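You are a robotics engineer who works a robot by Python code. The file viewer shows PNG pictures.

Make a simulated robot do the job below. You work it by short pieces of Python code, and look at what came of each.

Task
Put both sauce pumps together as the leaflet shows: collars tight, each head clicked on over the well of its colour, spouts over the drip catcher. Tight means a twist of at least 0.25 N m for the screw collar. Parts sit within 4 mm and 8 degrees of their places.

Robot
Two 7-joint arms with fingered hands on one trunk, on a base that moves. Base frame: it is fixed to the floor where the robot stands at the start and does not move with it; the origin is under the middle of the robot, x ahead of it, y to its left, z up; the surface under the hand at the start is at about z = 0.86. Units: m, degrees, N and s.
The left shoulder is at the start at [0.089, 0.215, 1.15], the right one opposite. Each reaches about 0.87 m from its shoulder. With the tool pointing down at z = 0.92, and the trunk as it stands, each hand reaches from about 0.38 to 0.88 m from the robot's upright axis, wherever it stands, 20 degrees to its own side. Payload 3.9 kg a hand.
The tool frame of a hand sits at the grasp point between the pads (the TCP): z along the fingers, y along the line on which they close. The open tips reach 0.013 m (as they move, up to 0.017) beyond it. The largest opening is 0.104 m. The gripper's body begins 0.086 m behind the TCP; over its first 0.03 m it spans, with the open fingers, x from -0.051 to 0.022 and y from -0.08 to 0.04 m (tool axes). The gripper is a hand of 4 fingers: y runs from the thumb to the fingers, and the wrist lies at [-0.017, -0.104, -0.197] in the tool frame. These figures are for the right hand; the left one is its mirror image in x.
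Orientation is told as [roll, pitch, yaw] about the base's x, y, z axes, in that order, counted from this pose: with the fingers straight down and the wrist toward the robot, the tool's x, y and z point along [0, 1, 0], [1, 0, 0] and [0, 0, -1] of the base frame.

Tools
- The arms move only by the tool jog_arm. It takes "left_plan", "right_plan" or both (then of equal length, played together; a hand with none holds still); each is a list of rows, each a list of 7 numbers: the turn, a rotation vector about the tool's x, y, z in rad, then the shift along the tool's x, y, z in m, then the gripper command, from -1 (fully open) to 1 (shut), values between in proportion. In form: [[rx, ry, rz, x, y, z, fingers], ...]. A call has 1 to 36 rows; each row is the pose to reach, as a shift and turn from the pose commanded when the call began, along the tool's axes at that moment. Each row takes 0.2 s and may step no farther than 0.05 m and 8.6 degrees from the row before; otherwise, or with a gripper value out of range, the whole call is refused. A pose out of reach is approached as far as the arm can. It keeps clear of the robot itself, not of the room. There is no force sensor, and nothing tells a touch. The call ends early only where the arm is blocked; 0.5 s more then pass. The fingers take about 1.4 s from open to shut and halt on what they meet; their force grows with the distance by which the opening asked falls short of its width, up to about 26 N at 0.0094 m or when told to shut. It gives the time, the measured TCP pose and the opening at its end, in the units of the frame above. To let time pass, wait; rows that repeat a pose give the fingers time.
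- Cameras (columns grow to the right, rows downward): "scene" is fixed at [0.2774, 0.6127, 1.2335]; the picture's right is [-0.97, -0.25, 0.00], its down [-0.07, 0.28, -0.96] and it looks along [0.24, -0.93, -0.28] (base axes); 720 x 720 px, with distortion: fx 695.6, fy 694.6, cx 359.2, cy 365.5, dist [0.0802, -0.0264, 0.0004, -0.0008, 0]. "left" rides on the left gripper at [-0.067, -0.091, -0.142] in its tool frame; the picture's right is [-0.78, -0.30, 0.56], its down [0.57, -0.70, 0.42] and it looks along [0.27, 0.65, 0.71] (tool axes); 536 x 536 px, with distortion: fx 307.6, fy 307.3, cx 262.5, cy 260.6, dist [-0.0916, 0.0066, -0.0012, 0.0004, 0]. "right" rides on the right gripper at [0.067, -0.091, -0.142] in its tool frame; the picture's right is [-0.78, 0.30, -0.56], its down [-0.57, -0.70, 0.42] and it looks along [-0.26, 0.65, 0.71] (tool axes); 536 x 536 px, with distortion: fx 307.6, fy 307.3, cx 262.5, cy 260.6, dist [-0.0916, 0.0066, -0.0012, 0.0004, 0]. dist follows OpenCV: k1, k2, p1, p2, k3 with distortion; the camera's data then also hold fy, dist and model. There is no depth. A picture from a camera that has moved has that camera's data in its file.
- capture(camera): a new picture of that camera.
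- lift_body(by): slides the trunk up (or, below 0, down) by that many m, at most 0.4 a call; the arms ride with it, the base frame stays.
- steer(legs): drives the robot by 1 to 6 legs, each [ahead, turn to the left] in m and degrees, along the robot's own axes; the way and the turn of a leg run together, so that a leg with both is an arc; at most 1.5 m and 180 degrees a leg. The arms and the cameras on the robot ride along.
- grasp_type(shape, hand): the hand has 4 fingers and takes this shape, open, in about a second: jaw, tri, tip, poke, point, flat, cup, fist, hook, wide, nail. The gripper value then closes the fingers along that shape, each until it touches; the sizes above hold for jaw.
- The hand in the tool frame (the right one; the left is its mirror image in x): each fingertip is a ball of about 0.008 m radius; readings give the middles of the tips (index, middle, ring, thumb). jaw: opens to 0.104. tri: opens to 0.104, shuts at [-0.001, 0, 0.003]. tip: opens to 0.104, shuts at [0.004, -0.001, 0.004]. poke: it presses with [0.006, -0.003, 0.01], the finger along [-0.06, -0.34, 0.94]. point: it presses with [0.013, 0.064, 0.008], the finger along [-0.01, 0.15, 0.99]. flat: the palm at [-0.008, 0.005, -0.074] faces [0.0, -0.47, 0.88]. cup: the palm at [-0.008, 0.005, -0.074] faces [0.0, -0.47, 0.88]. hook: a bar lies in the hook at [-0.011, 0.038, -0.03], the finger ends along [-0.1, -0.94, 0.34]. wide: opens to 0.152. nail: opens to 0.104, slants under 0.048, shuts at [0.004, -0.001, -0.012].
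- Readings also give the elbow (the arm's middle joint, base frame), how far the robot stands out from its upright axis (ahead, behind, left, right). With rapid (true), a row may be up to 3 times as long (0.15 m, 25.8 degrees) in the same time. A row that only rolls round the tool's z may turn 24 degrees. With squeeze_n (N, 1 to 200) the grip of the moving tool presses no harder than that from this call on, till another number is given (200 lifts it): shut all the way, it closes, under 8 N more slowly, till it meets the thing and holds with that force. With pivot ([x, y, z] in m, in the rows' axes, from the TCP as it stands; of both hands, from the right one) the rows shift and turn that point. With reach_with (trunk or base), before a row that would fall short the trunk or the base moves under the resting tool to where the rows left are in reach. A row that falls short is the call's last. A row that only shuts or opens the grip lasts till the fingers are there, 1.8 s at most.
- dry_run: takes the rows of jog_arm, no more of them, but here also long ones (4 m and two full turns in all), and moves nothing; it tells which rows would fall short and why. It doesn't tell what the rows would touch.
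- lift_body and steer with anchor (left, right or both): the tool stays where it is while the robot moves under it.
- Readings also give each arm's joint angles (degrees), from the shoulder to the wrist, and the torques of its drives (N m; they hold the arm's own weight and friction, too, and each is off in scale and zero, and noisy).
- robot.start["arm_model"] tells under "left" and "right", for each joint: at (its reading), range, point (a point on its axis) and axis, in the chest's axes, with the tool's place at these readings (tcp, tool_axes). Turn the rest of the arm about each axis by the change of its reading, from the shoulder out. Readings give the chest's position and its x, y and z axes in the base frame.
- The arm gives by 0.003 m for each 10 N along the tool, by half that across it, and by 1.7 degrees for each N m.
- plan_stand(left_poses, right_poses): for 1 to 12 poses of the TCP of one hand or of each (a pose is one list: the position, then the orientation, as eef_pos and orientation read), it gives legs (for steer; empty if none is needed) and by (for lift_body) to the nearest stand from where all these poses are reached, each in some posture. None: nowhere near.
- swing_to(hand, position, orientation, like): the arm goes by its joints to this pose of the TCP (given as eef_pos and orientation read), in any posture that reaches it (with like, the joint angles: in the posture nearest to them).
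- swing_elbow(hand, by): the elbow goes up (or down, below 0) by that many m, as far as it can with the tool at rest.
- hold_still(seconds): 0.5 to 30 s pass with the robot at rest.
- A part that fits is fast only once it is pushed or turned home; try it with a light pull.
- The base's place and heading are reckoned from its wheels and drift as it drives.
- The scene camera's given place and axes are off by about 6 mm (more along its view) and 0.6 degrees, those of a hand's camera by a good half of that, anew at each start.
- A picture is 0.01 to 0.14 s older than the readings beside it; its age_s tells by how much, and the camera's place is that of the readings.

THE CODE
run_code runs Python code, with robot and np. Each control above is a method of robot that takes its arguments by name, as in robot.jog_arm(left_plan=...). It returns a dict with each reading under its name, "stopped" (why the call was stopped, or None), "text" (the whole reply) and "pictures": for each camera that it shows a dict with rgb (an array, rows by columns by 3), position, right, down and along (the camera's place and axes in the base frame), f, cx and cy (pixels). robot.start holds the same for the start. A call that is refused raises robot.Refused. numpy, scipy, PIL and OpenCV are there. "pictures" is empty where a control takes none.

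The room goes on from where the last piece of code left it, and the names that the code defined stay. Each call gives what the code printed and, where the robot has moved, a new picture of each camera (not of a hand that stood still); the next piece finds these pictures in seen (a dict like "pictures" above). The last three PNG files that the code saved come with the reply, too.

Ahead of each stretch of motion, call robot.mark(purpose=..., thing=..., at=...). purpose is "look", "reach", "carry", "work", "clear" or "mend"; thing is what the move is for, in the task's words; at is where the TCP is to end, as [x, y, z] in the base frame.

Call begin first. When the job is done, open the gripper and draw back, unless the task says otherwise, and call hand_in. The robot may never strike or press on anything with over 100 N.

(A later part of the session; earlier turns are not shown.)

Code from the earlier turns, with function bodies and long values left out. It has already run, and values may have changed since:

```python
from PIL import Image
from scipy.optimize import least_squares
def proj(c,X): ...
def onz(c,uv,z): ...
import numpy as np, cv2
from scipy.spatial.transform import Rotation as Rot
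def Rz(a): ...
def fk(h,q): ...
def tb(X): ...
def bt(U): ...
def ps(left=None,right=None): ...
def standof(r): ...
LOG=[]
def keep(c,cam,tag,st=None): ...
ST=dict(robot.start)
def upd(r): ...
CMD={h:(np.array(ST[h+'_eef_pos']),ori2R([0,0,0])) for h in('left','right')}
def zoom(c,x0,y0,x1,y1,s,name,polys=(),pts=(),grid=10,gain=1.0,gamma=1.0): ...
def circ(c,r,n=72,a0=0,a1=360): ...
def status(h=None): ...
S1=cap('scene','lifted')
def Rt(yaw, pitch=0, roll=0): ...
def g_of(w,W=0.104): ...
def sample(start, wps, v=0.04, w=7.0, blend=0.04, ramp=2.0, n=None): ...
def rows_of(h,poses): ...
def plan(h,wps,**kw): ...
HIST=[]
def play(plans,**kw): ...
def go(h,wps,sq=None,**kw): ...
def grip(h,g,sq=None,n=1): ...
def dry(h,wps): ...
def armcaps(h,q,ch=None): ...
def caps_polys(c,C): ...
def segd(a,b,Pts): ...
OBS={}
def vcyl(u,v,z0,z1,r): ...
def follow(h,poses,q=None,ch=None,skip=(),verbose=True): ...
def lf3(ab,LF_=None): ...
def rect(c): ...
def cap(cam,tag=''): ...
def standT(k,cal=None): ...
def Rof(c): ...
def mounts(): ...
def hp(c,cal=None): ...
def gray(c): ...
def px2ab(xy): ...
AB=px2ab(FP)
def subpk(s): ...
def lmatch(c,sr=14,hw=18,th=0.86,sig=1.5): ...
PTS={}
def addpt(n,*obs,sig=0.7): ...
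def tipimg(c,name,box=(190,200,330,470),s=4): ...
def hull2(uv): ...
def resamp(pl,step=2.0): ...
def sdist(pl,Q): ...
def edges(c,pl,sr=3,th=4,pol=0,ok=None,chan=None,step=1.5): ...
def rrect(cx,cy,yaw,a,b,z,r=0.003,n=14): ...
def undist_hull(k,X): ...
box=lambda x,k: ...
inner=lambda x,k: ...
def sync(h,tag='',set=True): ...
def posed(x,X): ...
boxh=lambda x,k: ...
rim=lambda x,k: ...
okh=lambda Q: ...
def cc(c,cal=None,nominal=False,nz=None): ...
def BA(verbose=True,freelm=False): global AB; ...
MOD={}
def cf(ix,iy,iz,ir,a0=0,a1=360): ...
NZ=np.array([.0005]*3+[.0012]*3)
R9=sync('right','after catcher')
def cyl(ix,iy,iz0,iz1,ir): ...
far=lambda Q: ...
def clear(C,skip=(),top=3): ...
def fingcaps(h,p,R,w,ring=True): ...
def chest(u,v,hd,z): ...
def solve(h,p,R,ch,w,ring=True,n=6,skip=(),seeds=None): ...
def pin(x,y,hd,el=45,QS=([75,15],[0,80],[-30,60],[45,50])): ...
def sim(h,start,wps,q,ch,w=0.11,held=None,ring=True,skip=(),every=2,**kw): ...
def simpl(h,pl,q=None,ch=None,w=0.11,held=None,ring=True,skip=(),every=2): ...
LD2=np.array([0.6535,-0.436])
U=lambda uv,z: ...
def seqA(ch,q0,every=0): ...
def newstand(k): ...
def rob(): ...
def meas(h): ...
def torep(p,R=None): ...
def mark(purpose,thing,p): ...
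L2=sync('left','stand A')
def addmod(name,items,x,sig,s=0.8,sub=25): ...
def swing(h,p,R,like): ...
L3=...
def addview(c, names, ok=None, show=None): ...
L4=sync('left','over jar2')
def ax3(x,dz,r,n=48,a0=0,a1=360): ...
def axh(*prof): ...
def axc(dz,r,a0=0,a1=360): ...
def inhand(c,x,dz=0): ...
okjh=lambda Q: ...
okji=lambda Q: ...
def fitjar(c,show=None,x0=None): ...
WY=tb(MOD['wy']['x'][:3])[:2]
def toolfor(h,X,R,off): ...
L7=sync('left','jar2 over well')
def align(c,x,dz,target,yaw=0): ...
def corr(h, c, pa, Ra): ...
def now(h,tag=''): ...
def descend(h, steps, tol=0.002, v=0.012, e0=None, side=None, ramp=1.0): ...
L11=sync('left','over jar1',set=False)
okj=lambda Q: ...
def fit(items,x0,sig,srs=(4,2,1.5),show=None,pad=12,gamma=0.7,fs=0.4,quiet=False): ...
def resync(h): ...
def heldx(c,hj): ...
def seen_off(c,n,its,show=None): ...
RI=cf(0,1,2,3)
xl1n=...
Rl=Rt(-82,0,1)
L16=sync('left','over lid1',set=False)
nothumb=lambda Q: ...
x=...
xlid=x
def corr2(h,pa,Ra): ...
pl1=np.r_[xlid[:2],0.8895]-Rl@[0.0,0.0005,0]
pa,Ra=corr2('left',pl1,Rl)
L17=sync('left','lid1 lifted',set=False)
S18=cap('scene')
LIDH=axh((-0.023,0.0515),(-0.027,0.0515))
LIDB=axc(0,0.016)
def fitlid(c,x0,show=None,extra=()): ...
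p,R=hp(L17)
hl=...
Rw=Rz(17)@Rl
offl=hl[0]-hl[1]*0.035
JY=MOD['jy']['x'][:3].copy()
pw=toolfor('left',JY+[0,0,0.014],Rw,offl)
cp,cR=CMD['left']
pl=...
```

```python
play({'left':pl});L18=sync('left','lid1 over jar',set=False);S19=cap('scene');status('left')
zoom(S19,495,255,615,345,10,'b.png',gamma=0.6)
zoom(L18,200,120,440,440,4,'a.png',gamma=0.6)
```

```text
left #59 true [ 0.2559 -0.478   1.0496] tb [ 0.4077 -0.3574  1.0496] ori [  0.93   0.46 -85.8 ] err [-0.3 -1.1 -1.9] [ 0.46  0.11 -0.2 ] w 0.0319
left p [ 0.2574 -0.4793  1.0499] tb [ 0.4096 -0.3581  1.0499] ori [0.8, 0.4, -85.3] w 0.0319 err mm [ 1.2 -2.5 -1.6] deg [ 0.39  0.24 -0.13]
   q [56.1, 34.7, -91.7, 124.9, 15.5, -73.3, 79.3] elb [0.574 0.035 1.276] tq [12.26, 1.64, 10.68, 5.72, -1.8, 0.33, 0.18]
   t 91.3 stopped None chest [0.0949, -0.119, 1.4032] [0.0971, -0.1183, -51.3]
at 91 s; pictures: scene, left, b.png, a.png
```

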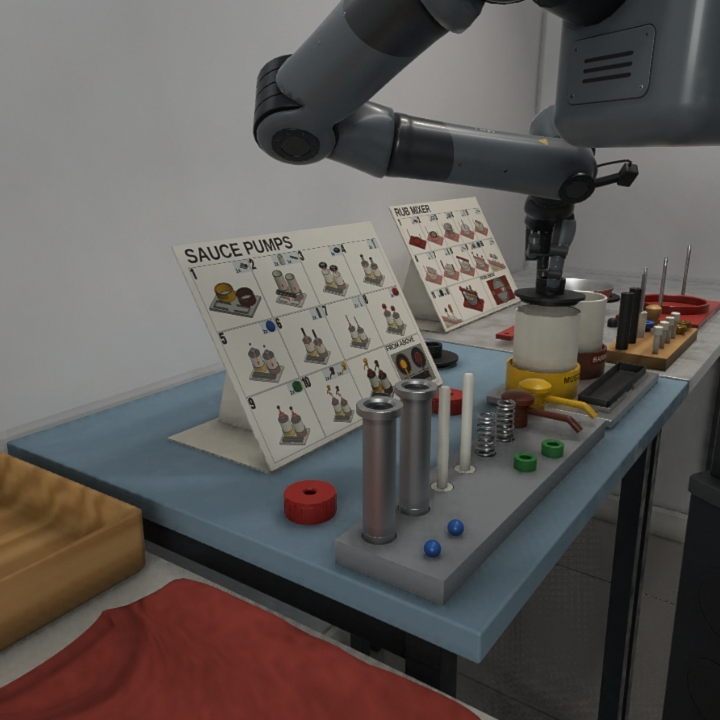

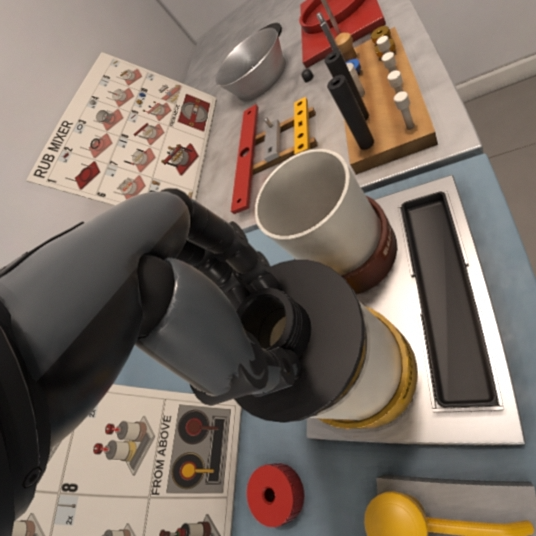

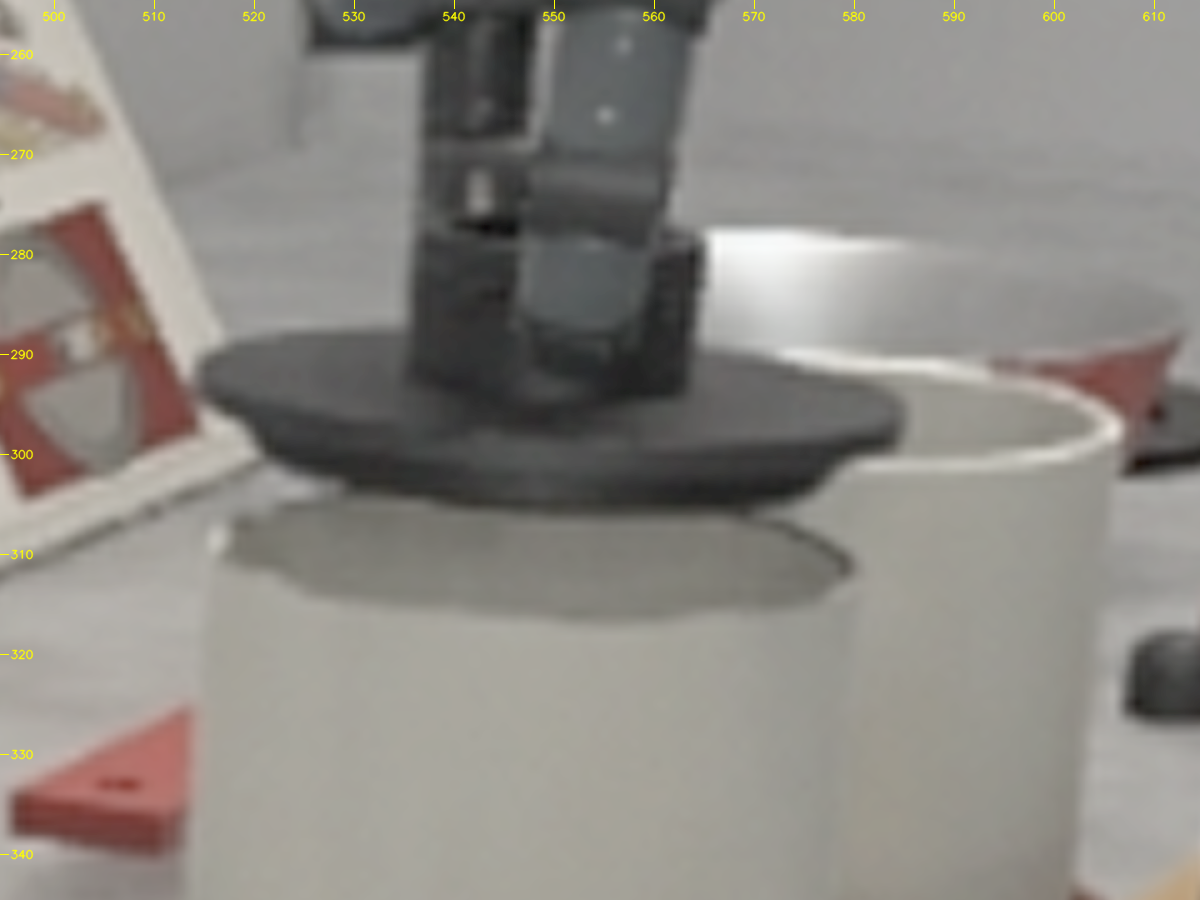

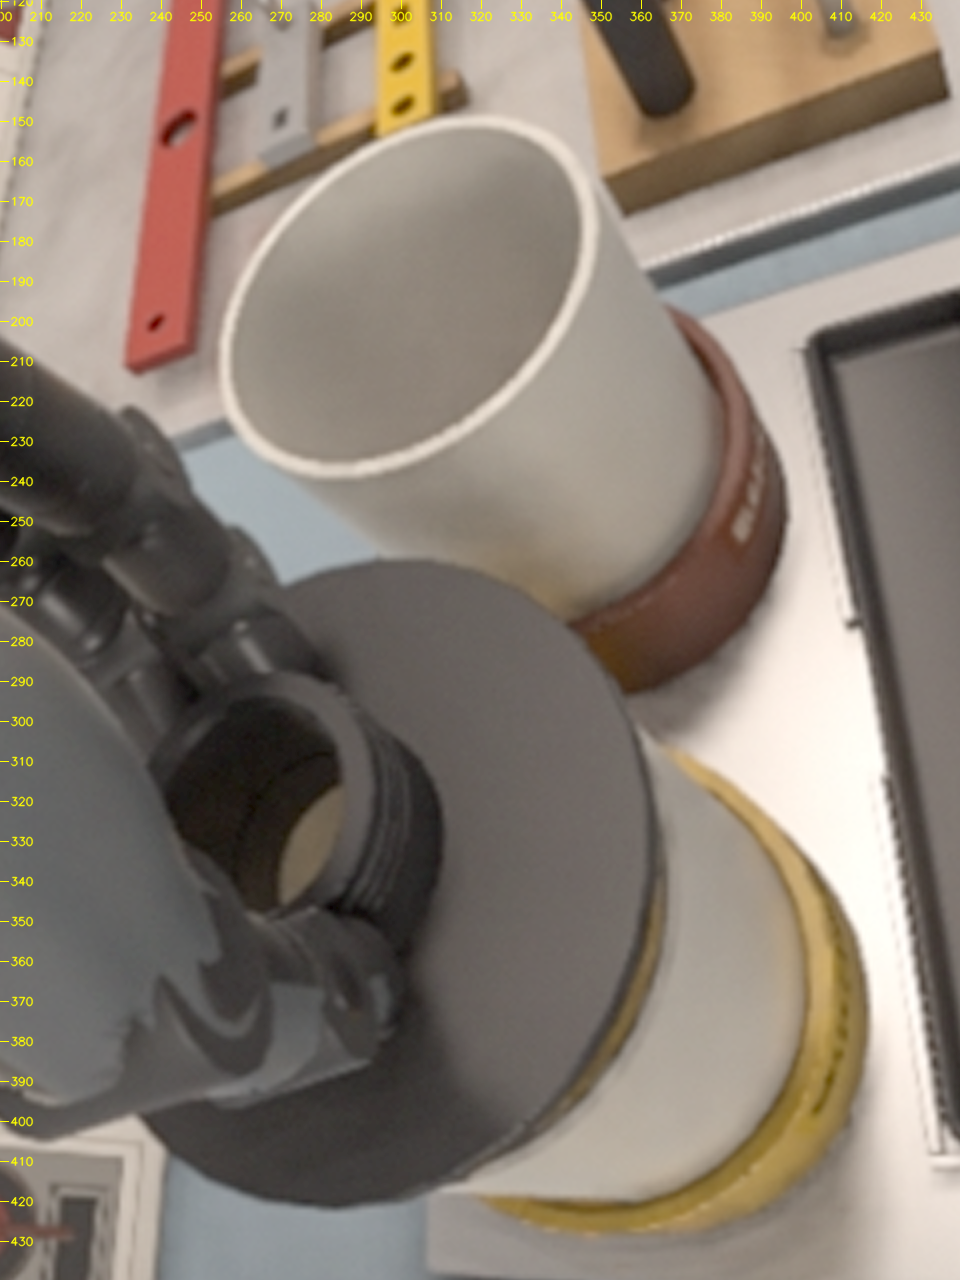

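```python
def localize(c,mods=(),pts=(),uselm=True,quiet=False):
    # mods: list of (name, curvefn, edge kwargs); pts: list of (name,uv)
    if uselm:lmatch(c)
    haslm=uselm and len(c['lm'])>3;nz=np.zeros(6)
    for sr in(3,1.5):
        k=cc(c,nz=nz);E=[edges(k,f(MOD[n]['x'],k),sr=sr,**kw) for n,f,kw in mods]
        def res(z):
            k=cc(c,nz=z*NZ*1.3);r=[np.zeros(0)]
            if haslm:r.append((proj(k,lf3(AB[c['lm'][:,0].astype(int)]))-c['lm'][:,1:]).ravel()/(0.25*np.sqrt(max(1,len(c['lm'])/6))))
            for (n,f,kw),e in zip(mods,E):
                if len(e):r.append(sdist(f(MOD[n]['x'],k),e)/(0.25*np.sqrt(max(1,len(e)/15))))
            for n,uv in pts:r.append((proj(k,PTS[n]['X'])-uv)/0.5)
            return np.concatenate(r+[z])
        s=least_squares(res,nz/(NZ*1.3),loss='soft_l1',f_scale=2);nz=s.x*NZ*1.3
    c['nz']=nz;k=cc(c)
    if not quiet:print('  loc #%d'%c['i'],np.round(nz*1e3,1),'lm',len(c.get('lm',[])),[(n,len(e),round(float(np.median(np.abs(sdist(f(MOD[n]['x'],k),e)))),2)) for (n,f,kw),e in zip(mods,E) if len(e)])
    fit.E=E
localize(L18,[('jb',RI,{})])
LIDS=axh((-0.023,0.0515),(-0.027,0.0515))
SK=axh((-0.027,0.0435),(-0.033,0.0435),(-0.035,0.0415))
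NK=axh((0,0.021),(-0.023,0.021))
ex=[(S19,LIDS,dict(pol=1,ok=lambda Q:((Q[:,0]<534)&(Q[:,1]<294))|((Q[:,0]>566)&(Q[:,1]<296))|(Q[:,0]<518)|(Q[:,0]>580))),(S19,SK,dict(pol=1,ok=lambda Q:Q[:,1]>300.5))]
xl,hl=fitlid(L18,heldx(L18,hl),'a.png',extra=ex)
print(tb(ax3(xl,-0.035,0)[0]),tb(JY),np.degrees(tb([xl[3],xl[4],0])))
```

```text
loc #59 [ 0.3 -0.2  0.5  1.  -1.2  1. ] lm 14 [('jb', 163, 0.15)]
fit [ 0.257  -0.4752  1.0528  0.0178 -0.0295] sd [0.1 0.1 0.1 2.  1.8] [(59, 160, 0.4, 0.11), (59, 27, 0.33, -0.13), (60, 38, 0.11, -0.02), (60, 40, 0.18, 0.1)]
  in hand: top [ 1.1 -2.9 -2.7] tilt deg (tool x,y) [ 0.76 -0.38] ref [ 1.5 -3.1 32.3]
[ 0.4085 -0.3534  1.0178] [ 0.4085 -0.3524  1.0054] [ 1.5474 -1.2227  0.    ]
at 91 s; pictures: a.png
```

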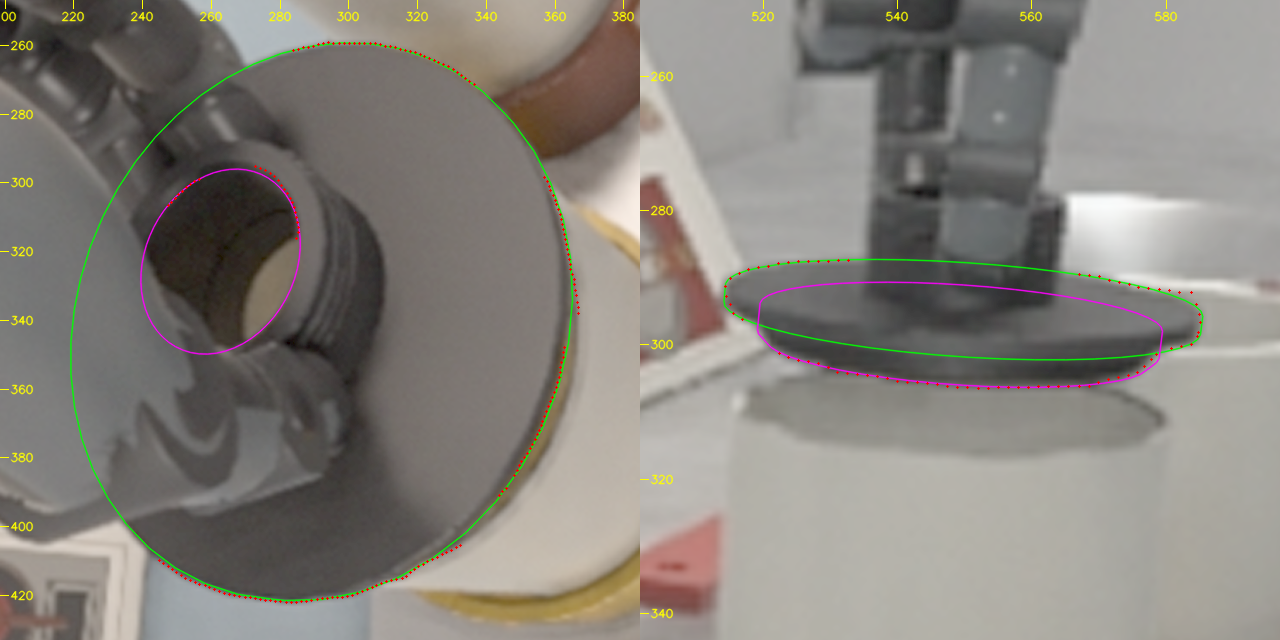

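```python
xx=xl.copy();xx[3:]*=0.8
pa,Ra=corr('left',L18,*align(L18,np.r_[ax3(xl,-0.035,0)[0],xx[3:]],0,JY+[0,0,0.005]))
e0=hp(L18)[0]-CMD['left'][0]
go('left',[(pa,Ra)],v=0.006,ramp=1)
ok,c=descend('left',[0.009,0.007],e0=e0,v=0.006)
S20=cap('scene');zoom(S20,495,255,615,345,10,'b.png',gamma=0.6)
```

```text
#61 z 1.0330 lag mm [-0.   0.2 -0.7] w 0.0319 tq [12.21, 0.79, 10.23, 5.52, -1.81, 0.32, 0.2]
  #62 z 1.0277 lag mm [1.1 0.7 1. ] w 0.0319 tq [11.42, 1.33, 8.79, 4.92, -1.45, 0.27, 0.17]
at 94 s; pictures: scene, left, b.png
```

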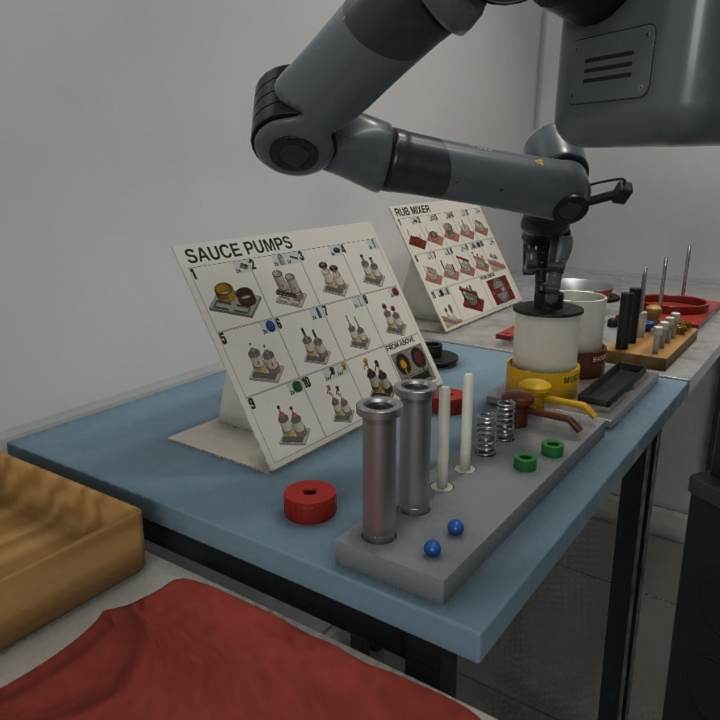

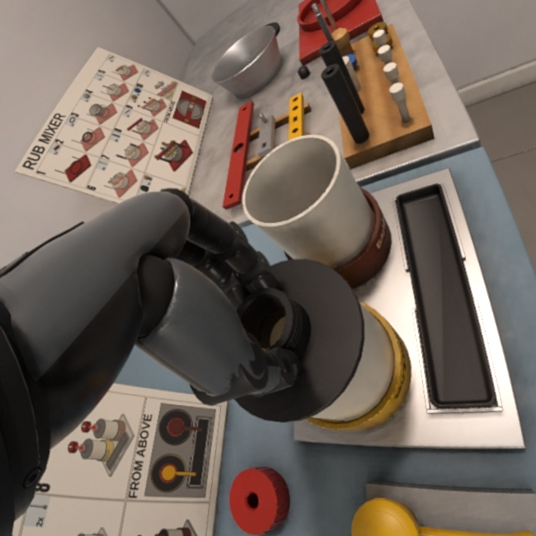

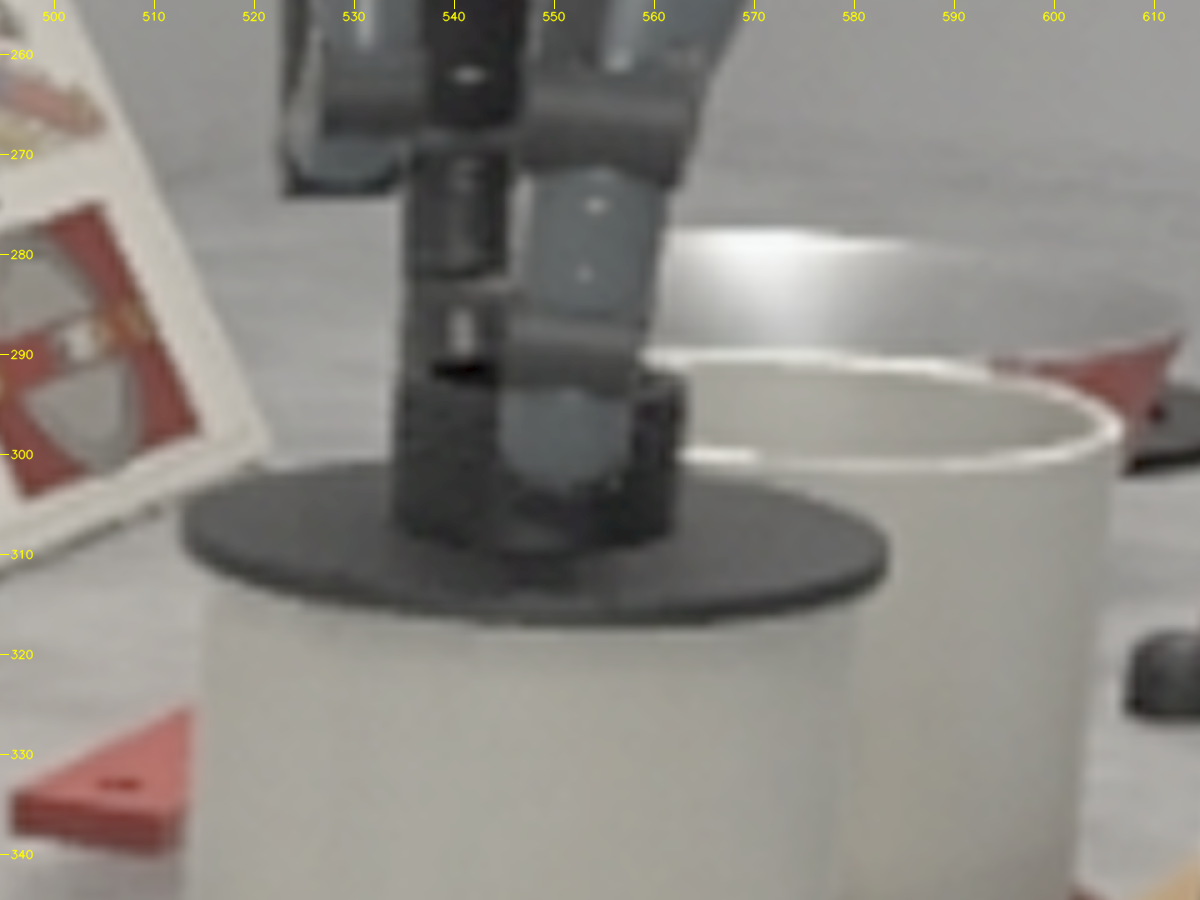

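```python
mark('work','lid on the yellow jar',hp(c)[0])
ok,c=descend('left',[0.0055],e0=e0,v=0.004);Sa=cap('scene')
ok,c=descend('left',[-0.0115],e0=e0,v=0.004);Sb=cap('scene')
Image.fromarray(np.vstack([np.hstack([zoom(s,500,275,600,410,5,None,gamma=0.6) for s in (S20,Sa,Sb)])])).save('b.png')
```

```text
#64 z 1.0284 lag mm [-0.4  0.1  7.2] w 0.0323 tq [8.25, 1.41, 3.1, 3.6, 0.57, 0.11, 0.16]
  #66 z 1.0329 lag mm [-1.2 -0.2  0.2] w 0.0319 tq [13.44, 0.73, 10.74, 5.83, -1.66, 0.12, 0.11]
at 96 s; pictures: scene, left, b.png
```

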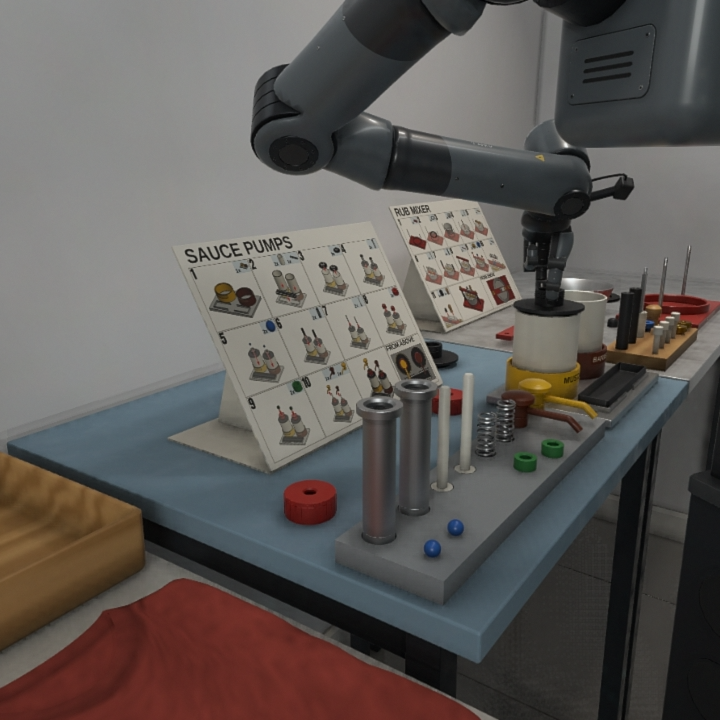

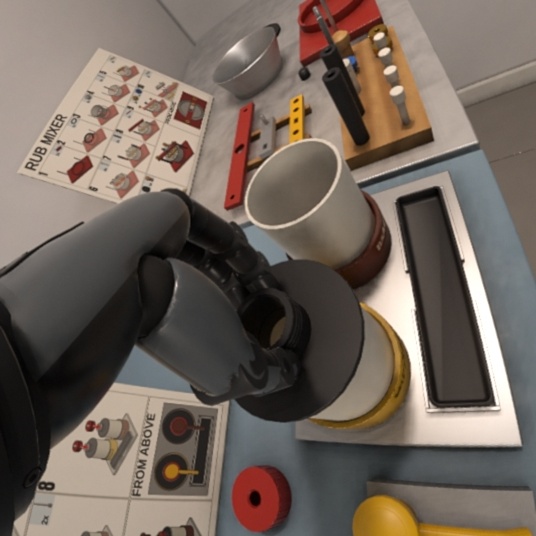

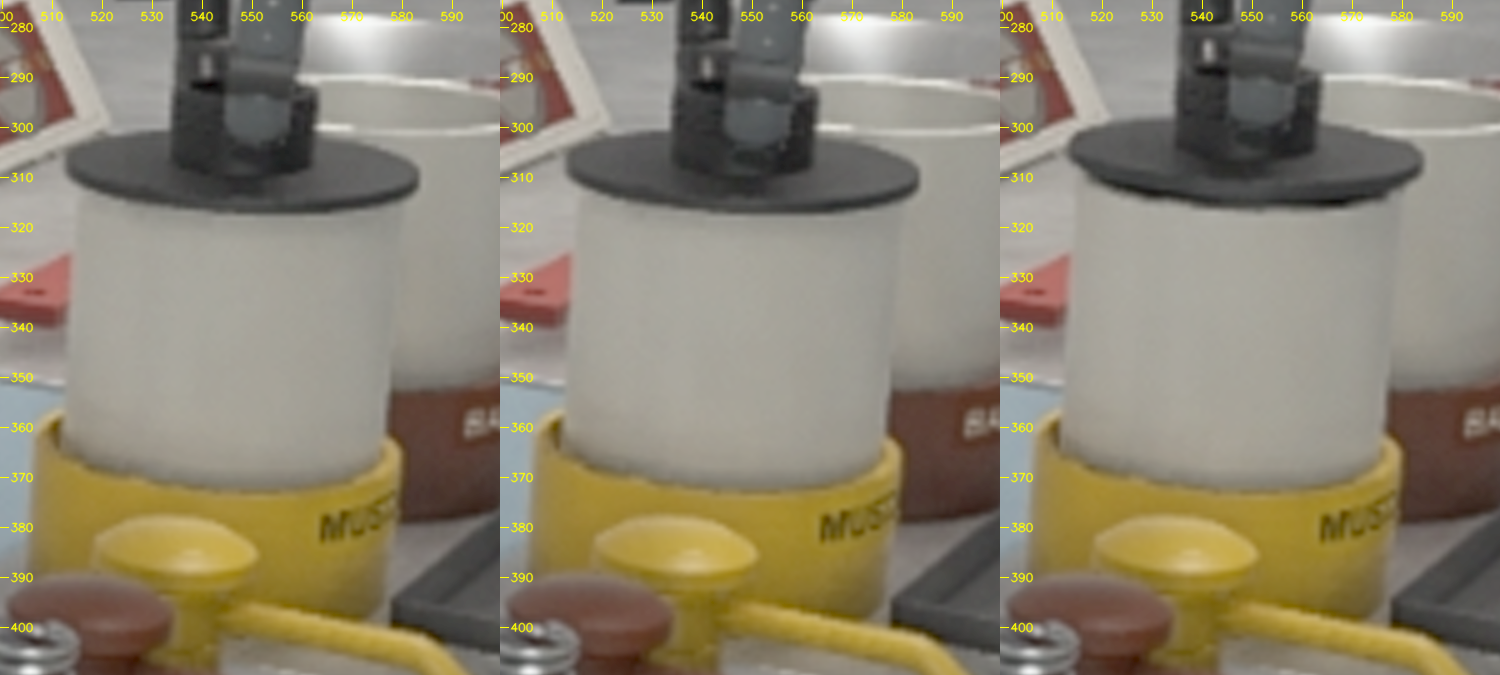

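```python
mark('carry','lid onto the yellow jar',hp(c)[0]-[0,0,0.005])
ok,c=descend('left',[0.0062],e0=e0,v=0.004)
PARK_L=U([0.50,-0.08],1.16)
mark('clear','lid on the yellow jar',PARK_L)
cp,cR=CMD['left']
play({'left':[(cp+[0,0,0.001],cR,g_of(0.064))]*3});print(ST['left_width'])
go('left',[(cp+[0,0,0.06],)],v=0.03)
L19=sync('left','lid1 placed',set=False);S21=cap('scene')
xl2=fit([(R9,axc(-0.023,0.0515),dict(ok=lambda Q:(Q[:,1]<173)|((Q[:,0]>289)&(Q[:,1]<210)&(Q[:,1]>192)))),(L2,LIDH,{}),(L3,LIDH,{}),(L4,axc(-0.023,0.0515),{}),(L7,LIDB,dict(pol=-1,th=1.5))],[*U(LD2,0.897),0,0],[.004,.004,.002,0,0],srs=(4,2,1.5));LD2=tb(xl2[:3])[:2];print(LD2)
```

```text
#68 z 1.0276 lag mm [-0.5 -0.   1. ] w 0.0319 tq [11.41, 1.2, 8.56, 4.9, -1.18, 0.09, 0.13]
0.0515
left #69 true [ 0.2583 -0.4766  1.086 ] tb [ 0.4095 -0.3553  1.086 ] ori [ -0.39  -0.35 -85.81] err [ 0.9 -1.3 -1.9] [ 0.36  0.   -0.21] w 0.0638
fit [ 0.4594 -0.6392  0.8953  0.      0.    ] sd [0.1 0.1 0.1] [(18, 34, 0.13, -0.09), (20, 92, 0.19, 0.19), (23, 92, 0.27, 0.27), (24, 160, 0.2, -0.1), (27, 44, 0.15, 0.13)]
[ 0.6549 -0.4367]
at 99 s; pictures: scene, left
```

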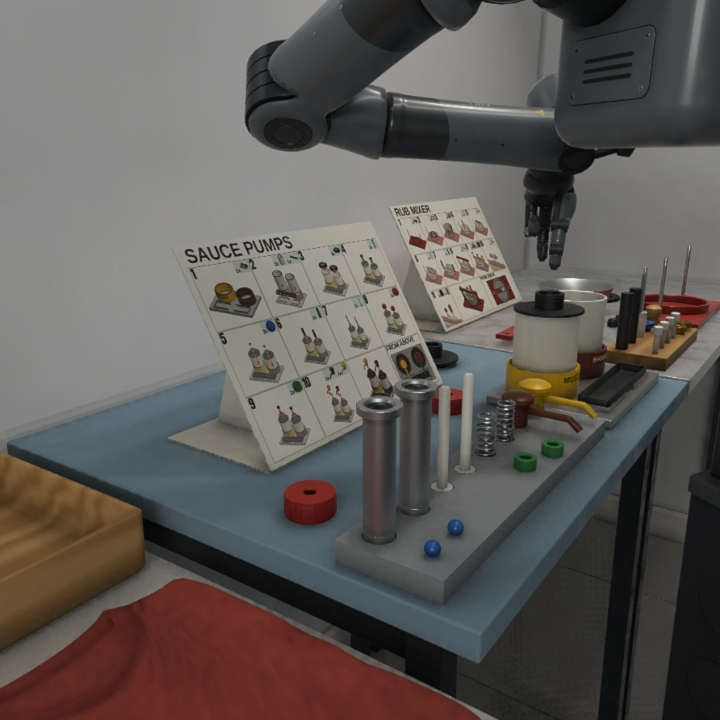

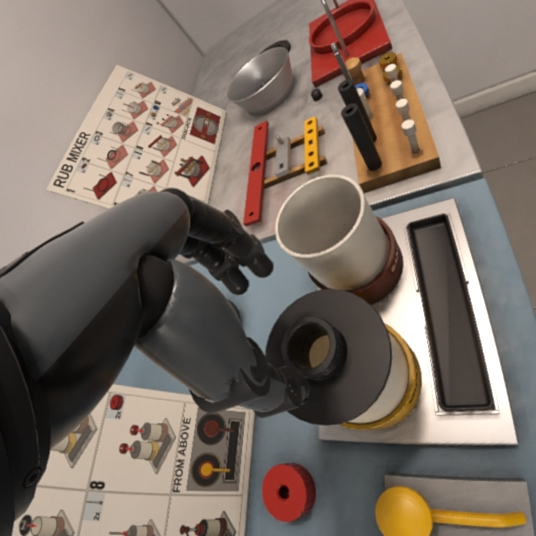

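```python
OBS['lidY']=np.vstack([vcyl(*WY,1.005,1.01,0.052),vcyl(*WY,1.01,1.033,0.021)])
resync('left');JB=MOD['jb']['x'][:3].copy()
for yaw in(-30,-45,-60):
    Rl=Rt(yaw);p2=U(LD2,0.888)
    pl=plan('left',[(U([0.56,-0.42],1.08),Rt((yaw-65)/2)),(p2+[0,0,0.13],Rl),(p2+[0,0,0.05],),(p2,)],v=0.04,blend=0.04)
    q,st=simpl('left',pl,w=0.066,every=0,ring=False)
    sim('left',st,[(p2+[0,0,0.17],),(JB+bt([0.06,0,0.07]),Rt(-55)),(JB+[0,0,0.05],),(JB+[0,0,0.025],)],q,rob(),w=0.04,ring=False,skip=('jarB',),every=0)
```

```text
worst (0.034, 'fore', 'lidY', 12) emax 0.0001 q [ 54.  12. -88.  55.  21. -49.  90.]
worst (0.038, 'fore', 'lidY', 0) emax 0.0002 q [ 62.  11. -89.  95.  22. -72.  85.]
worst (0.021, 'wrist', 'leaflet', 12) emax 0.0001 q [ 53.  16. -88.  58.  23. -39.  75.]
worst (0.024, 'wrist', 'leaflet', 0) emax 0.0002 q [ 63.  11. -89.  95.  23. -72.  85.]
worst (0.007, 'wrist', 'leaflet', 12) emax 0.0002 q [ 54.  18. -88.  58.  32. -30.  56.]
worst (0.01, 'wrist', 'leaflet', 0) emax 0.0002 q [ 63.  11. -90.  95.  23. -72.  86.]
at 99 s; pictures: none, as the robot has not moved
```

```python
Rl=Rt(-32);p2=U(LD2,0.888);mark('reach','near lid',p2)
dry('left',[(U([0.56,-0.42],1.08),Rt(-48)),(p2+[0,0,0.13],Rl),(p2,)])
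go('left',[(U([0.56,-0.42],1.08),Rt(-48)),(p2+[0,0,0.13],Rl),(p2+[0,0,0.06],)],v=0.04,blend=0.04)
L20=sync('left','over lid2',set=False);status('left')
simpl('left',[(p2+[0,0,z],Rl,0) for z in(0.06,0.03,0)],w=0.066,every=1,ring=False)
x=fit([(L20,LIDH,dict(ok=nothumb,pol=1)),(L20,LIDB,dict(pol=-1,th=1.5))],xl2,[.003,.003,.001,0,0],srs=(4,2,1.2),show='a.png',gamma=0.45);print(tb(x[:3]));xl2=x
```

```text
every row is in reach
left fingertips at the last pose, as now bent (base frame): [[0.481, -0.671, 0.885], [0.498, -0.658, 0.885], [0.484, -0.61, 0.943], [0.439, -0.601, 0.886]]
left #72 true [ 0.4595 -0.6368  0.9478] tb [ 0.6541 -0.4344  0.9478] ori [  0.09  -0.04 -52.51] err [ 0.1  2.5 -0.2] [ 0.02 -0.09  0.09] w 0.0638
left p [ 0.4589 -0.6367  0.9473] tb [ 0.6536 -0.4345  0.9473] ori [0.2, -0.2, -52.0] w 0.0638 err mm [-0.5  2.6 -0.7] deg [-0.03 -0.27  0.17]
   q [56.4, 20.1, -84.7, 70.5, 22.8, -57.0, 86.2] elb [ 0.543 -0.028  1.255] tq [17.89, 1.65, 10.07, 3.66, -1.59, 0.01, 0.25]
   t 101.8 stopped None chest [0.0955, -0.1197, 1.4036] [0.0971, -0.1183, -51.3]
   [ 0.655 -0.437  0.948] [ 57.  20. -85.  70.  23. -57.  86.] 0.0001 [ 0.54 -0.04  1.26] [(0.053, 'wrist', 'leaflet'), (0.054, 'palm', 'leaflet')]
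   [ 0.655 -0.437  0.918] [ 55.  17. -86.  63.  22. -53.  87.] 0.0001 [ 0.53 -0.05  1.25] [(0.043, 'wrist', 'leaflet'), (0.048, 'palm', 'leaflet')]
   [ 0.655 -0.437  0.888] [ 54.  13. -88.  56.  20. -48.  88.] 0.0001 [ 0.52 -0.06  1.23] [(0.034, 'wrist', 'leaflet'), (0.036, 'fore', 'lidY')]
worst (0.034, 'wrist', 'leaflet', 2) emax 0.0001 q [ 54.  13. -88.  56.  20. -48.  88.]
fit [ 0.459  -0.6383  0.8959  0.      0.    ] sd [0.1 0.1 0.2] [(72, 184, 0.29, 0.1), (72, 55, 0.21, 0.05)]
[ 0.6543 -0.436   0.8959]
at 102 s; pictures: scene, left, a.png
```

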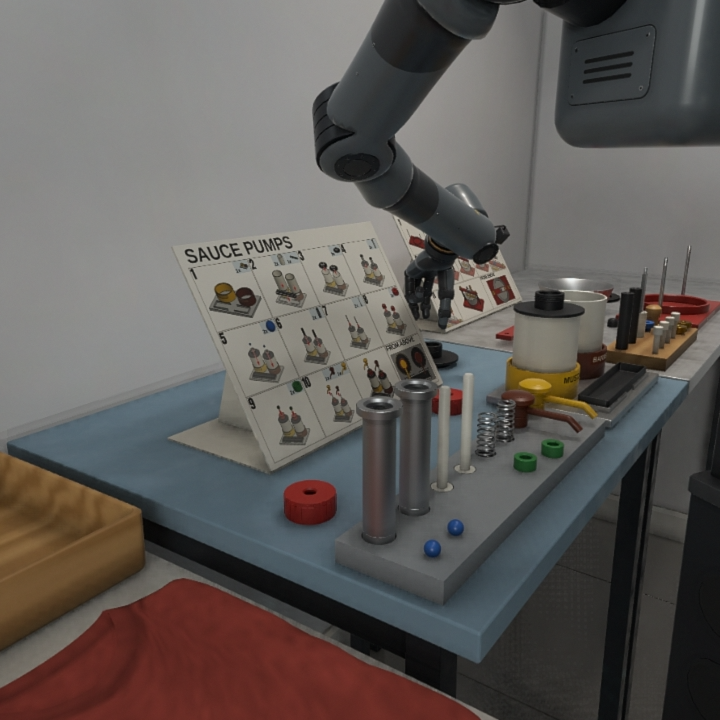

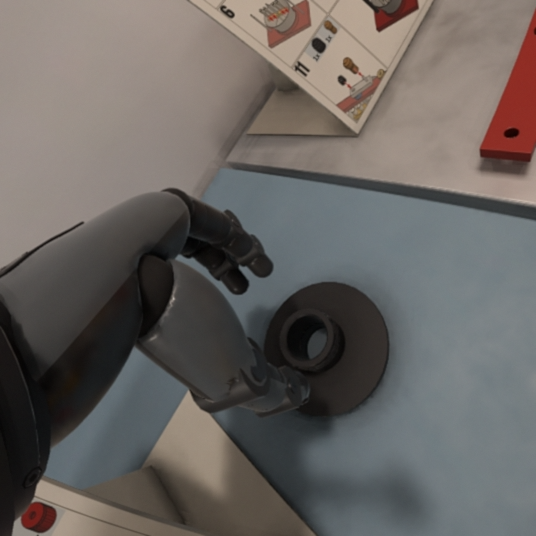

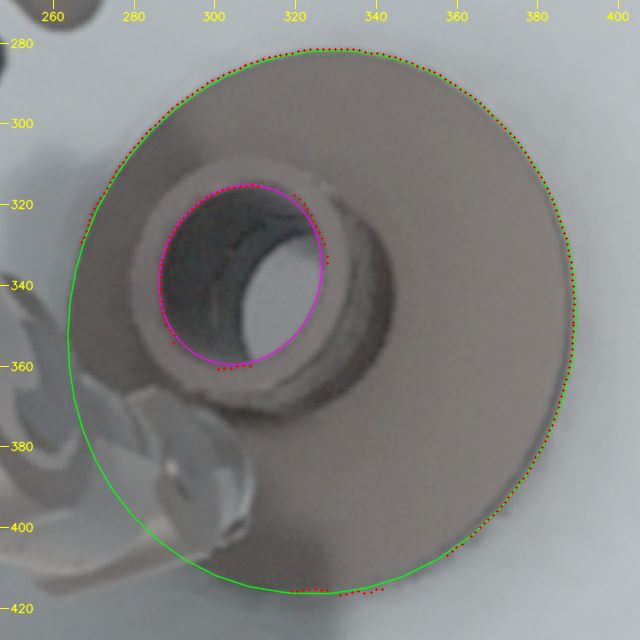

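```python
p2=np.r_[xl2[:2],0.889]-Rl@[0.0005,-0.002,0]
pa,Ra=corr2('left',p2,Rl)
go('left',[(pa+[0,0,0.03],Ra),(pa,Ra)],v=0.02,blend=0.01)
grip('left',1,sq=18);print(ST['left_width'],ST['left_fingertips'])
c=cap('left');p,R=hp(c);xl,hl=fitlid(c,[*(p+R@[0.001,-0.003,-0.005]),0,0])
assert 0.028<ST['left_width']<0.04
Rw=Rt(-55);offl=hl[0]+[0,0,0.035];pw=toolfor('left',JB+[0,0,0.014],Rw,offl);pw,Rw=corr2('left',pw,Rw)
mark('carry','lid onto the brown jar',pw-[0,0,0.022])
pl=plan('left',[(pa+[0,0,0.17],),(pw+bt([0.06,0,0.03]),Rw),(pw+[0,0,0.02],),(pw,)],v=0.04,blend=0.04)
simpl('left',pl,w=0.04,held=(0.0,0.001,0.055),ring=False,skip=('wells',),every=0)
play({'left':pl});L21=sync('left','lid2 over jar',set=False);S22=cap('scene')
```

```text
0.0349 [[-0.0093, 0.0242, 0.0038], [0.0107, 0.0241, 0.0046], [0.0301, -0.0071, -0.059], [0.0004, -0.0269, 0.0025]]
fit [ 0.4557 -0.6376  0.9002  0.0071 -0.0415] sd [0.1 0.1 0.2 2.7 5.1] [(74, 142, 0.34, 0.03), (74, 34, 0.26, -0.01)]
  in hand: top [-0.7 -5.6 -9.4] tilt deg (tool x,y) [2.42 1.11] ref [ 0.8 -4.9 25.6]
worst (0.002, 'held', 'jarB', 13) emax 0.0002 q [ 64.  11. -88.  95.  24. -73.  84.]
left #76 true [ 0.2131 -0.6078  1.0447] tb [ 0.4133 -0.494   1.0447] ori [  0.    -0.15 -75.34] err [-0.9 -1.9  0.6] [-0.26  0.07  0.45] w 0.0
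at 109 s; pictures: scene, left
```

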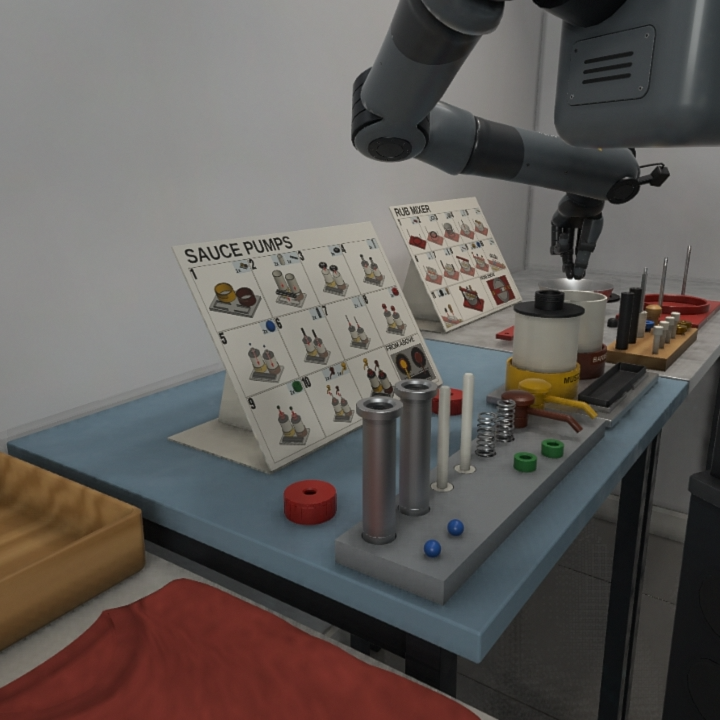

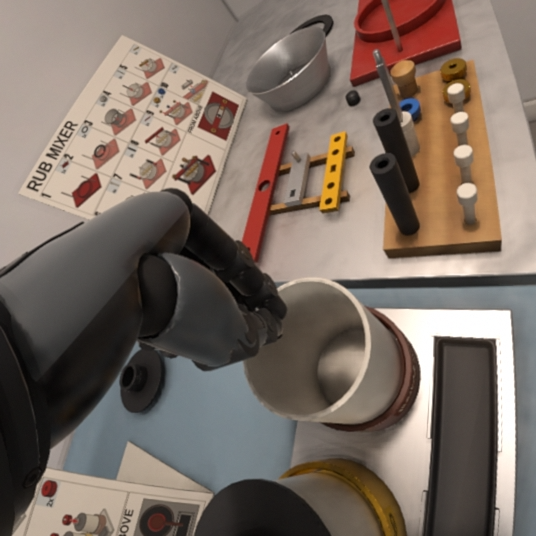

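```python
zoom(LOG[74],190,220,400,440,5,'a.png',gamma=0.5,gain=1.3)
zoom(L17,190,220,400,440,5,'c.png',gamma=0.5,gain=1.3)
zoom(L21,90,320,200,440,8,'b.png',gamma=0.5)
print(tb(onz(cc(L21),(143,380),0.873)))
for h in HIST[-3:]:print(h['t'],h['left_eef_pos'],h['left_width'],h['left_fingertips'],h['left_joint angles'])
print(hp(LOG[74]))
```

```text
[ 0.7539 -0.4243  0.873 ]
103.6 [0.4656, -0.6356, 0.8912] 0.0638 [[-0.0104, 0.0391, 0.0039], [0.0109, 0.0397, 0.0053], [0.0296, -0.0076, -0.0544], [0.0002, -0.0409, 0.0025]] [54.1, 12.9, -88.2, 56.0, 21.1, -48.0, 88.0]
105.5 [0.4657, -0.6364, 0.8898] 0.0349 [[-0.0093, 0.0242, 0.0038], [0.0107, 0.0241, 0.0046], [0.0301, -0.0071, -0.059], [0.0004, -0.0269, 0.0025]] [54.1, 12.8, -88.2, 55.7, 21.1, -47.9, 87.9]
108.8 [0.2183, -0.6048, 1.0423] 0.0 [[-0.0067, 0.0062, 0.0039], [0.0108, 0.0013, 0.0024], [0.0301, -0.0071, -0.059], [0.0006, -0.0025, 0.0026]] [64.0, 11.0, -87.9, 94.7, 24.0, -73.0, 84.7]
(array([ 0.4596, -0.6416,  0.8908]), array([[ 0.7942,  0.6076, -0.0038],
       [ 0.6076, -0.7942, -0.0031],
       [-0.0049,  0.0002, -1.    ]]))
at 109 s; pictures: a.png, c.png, b.png
```

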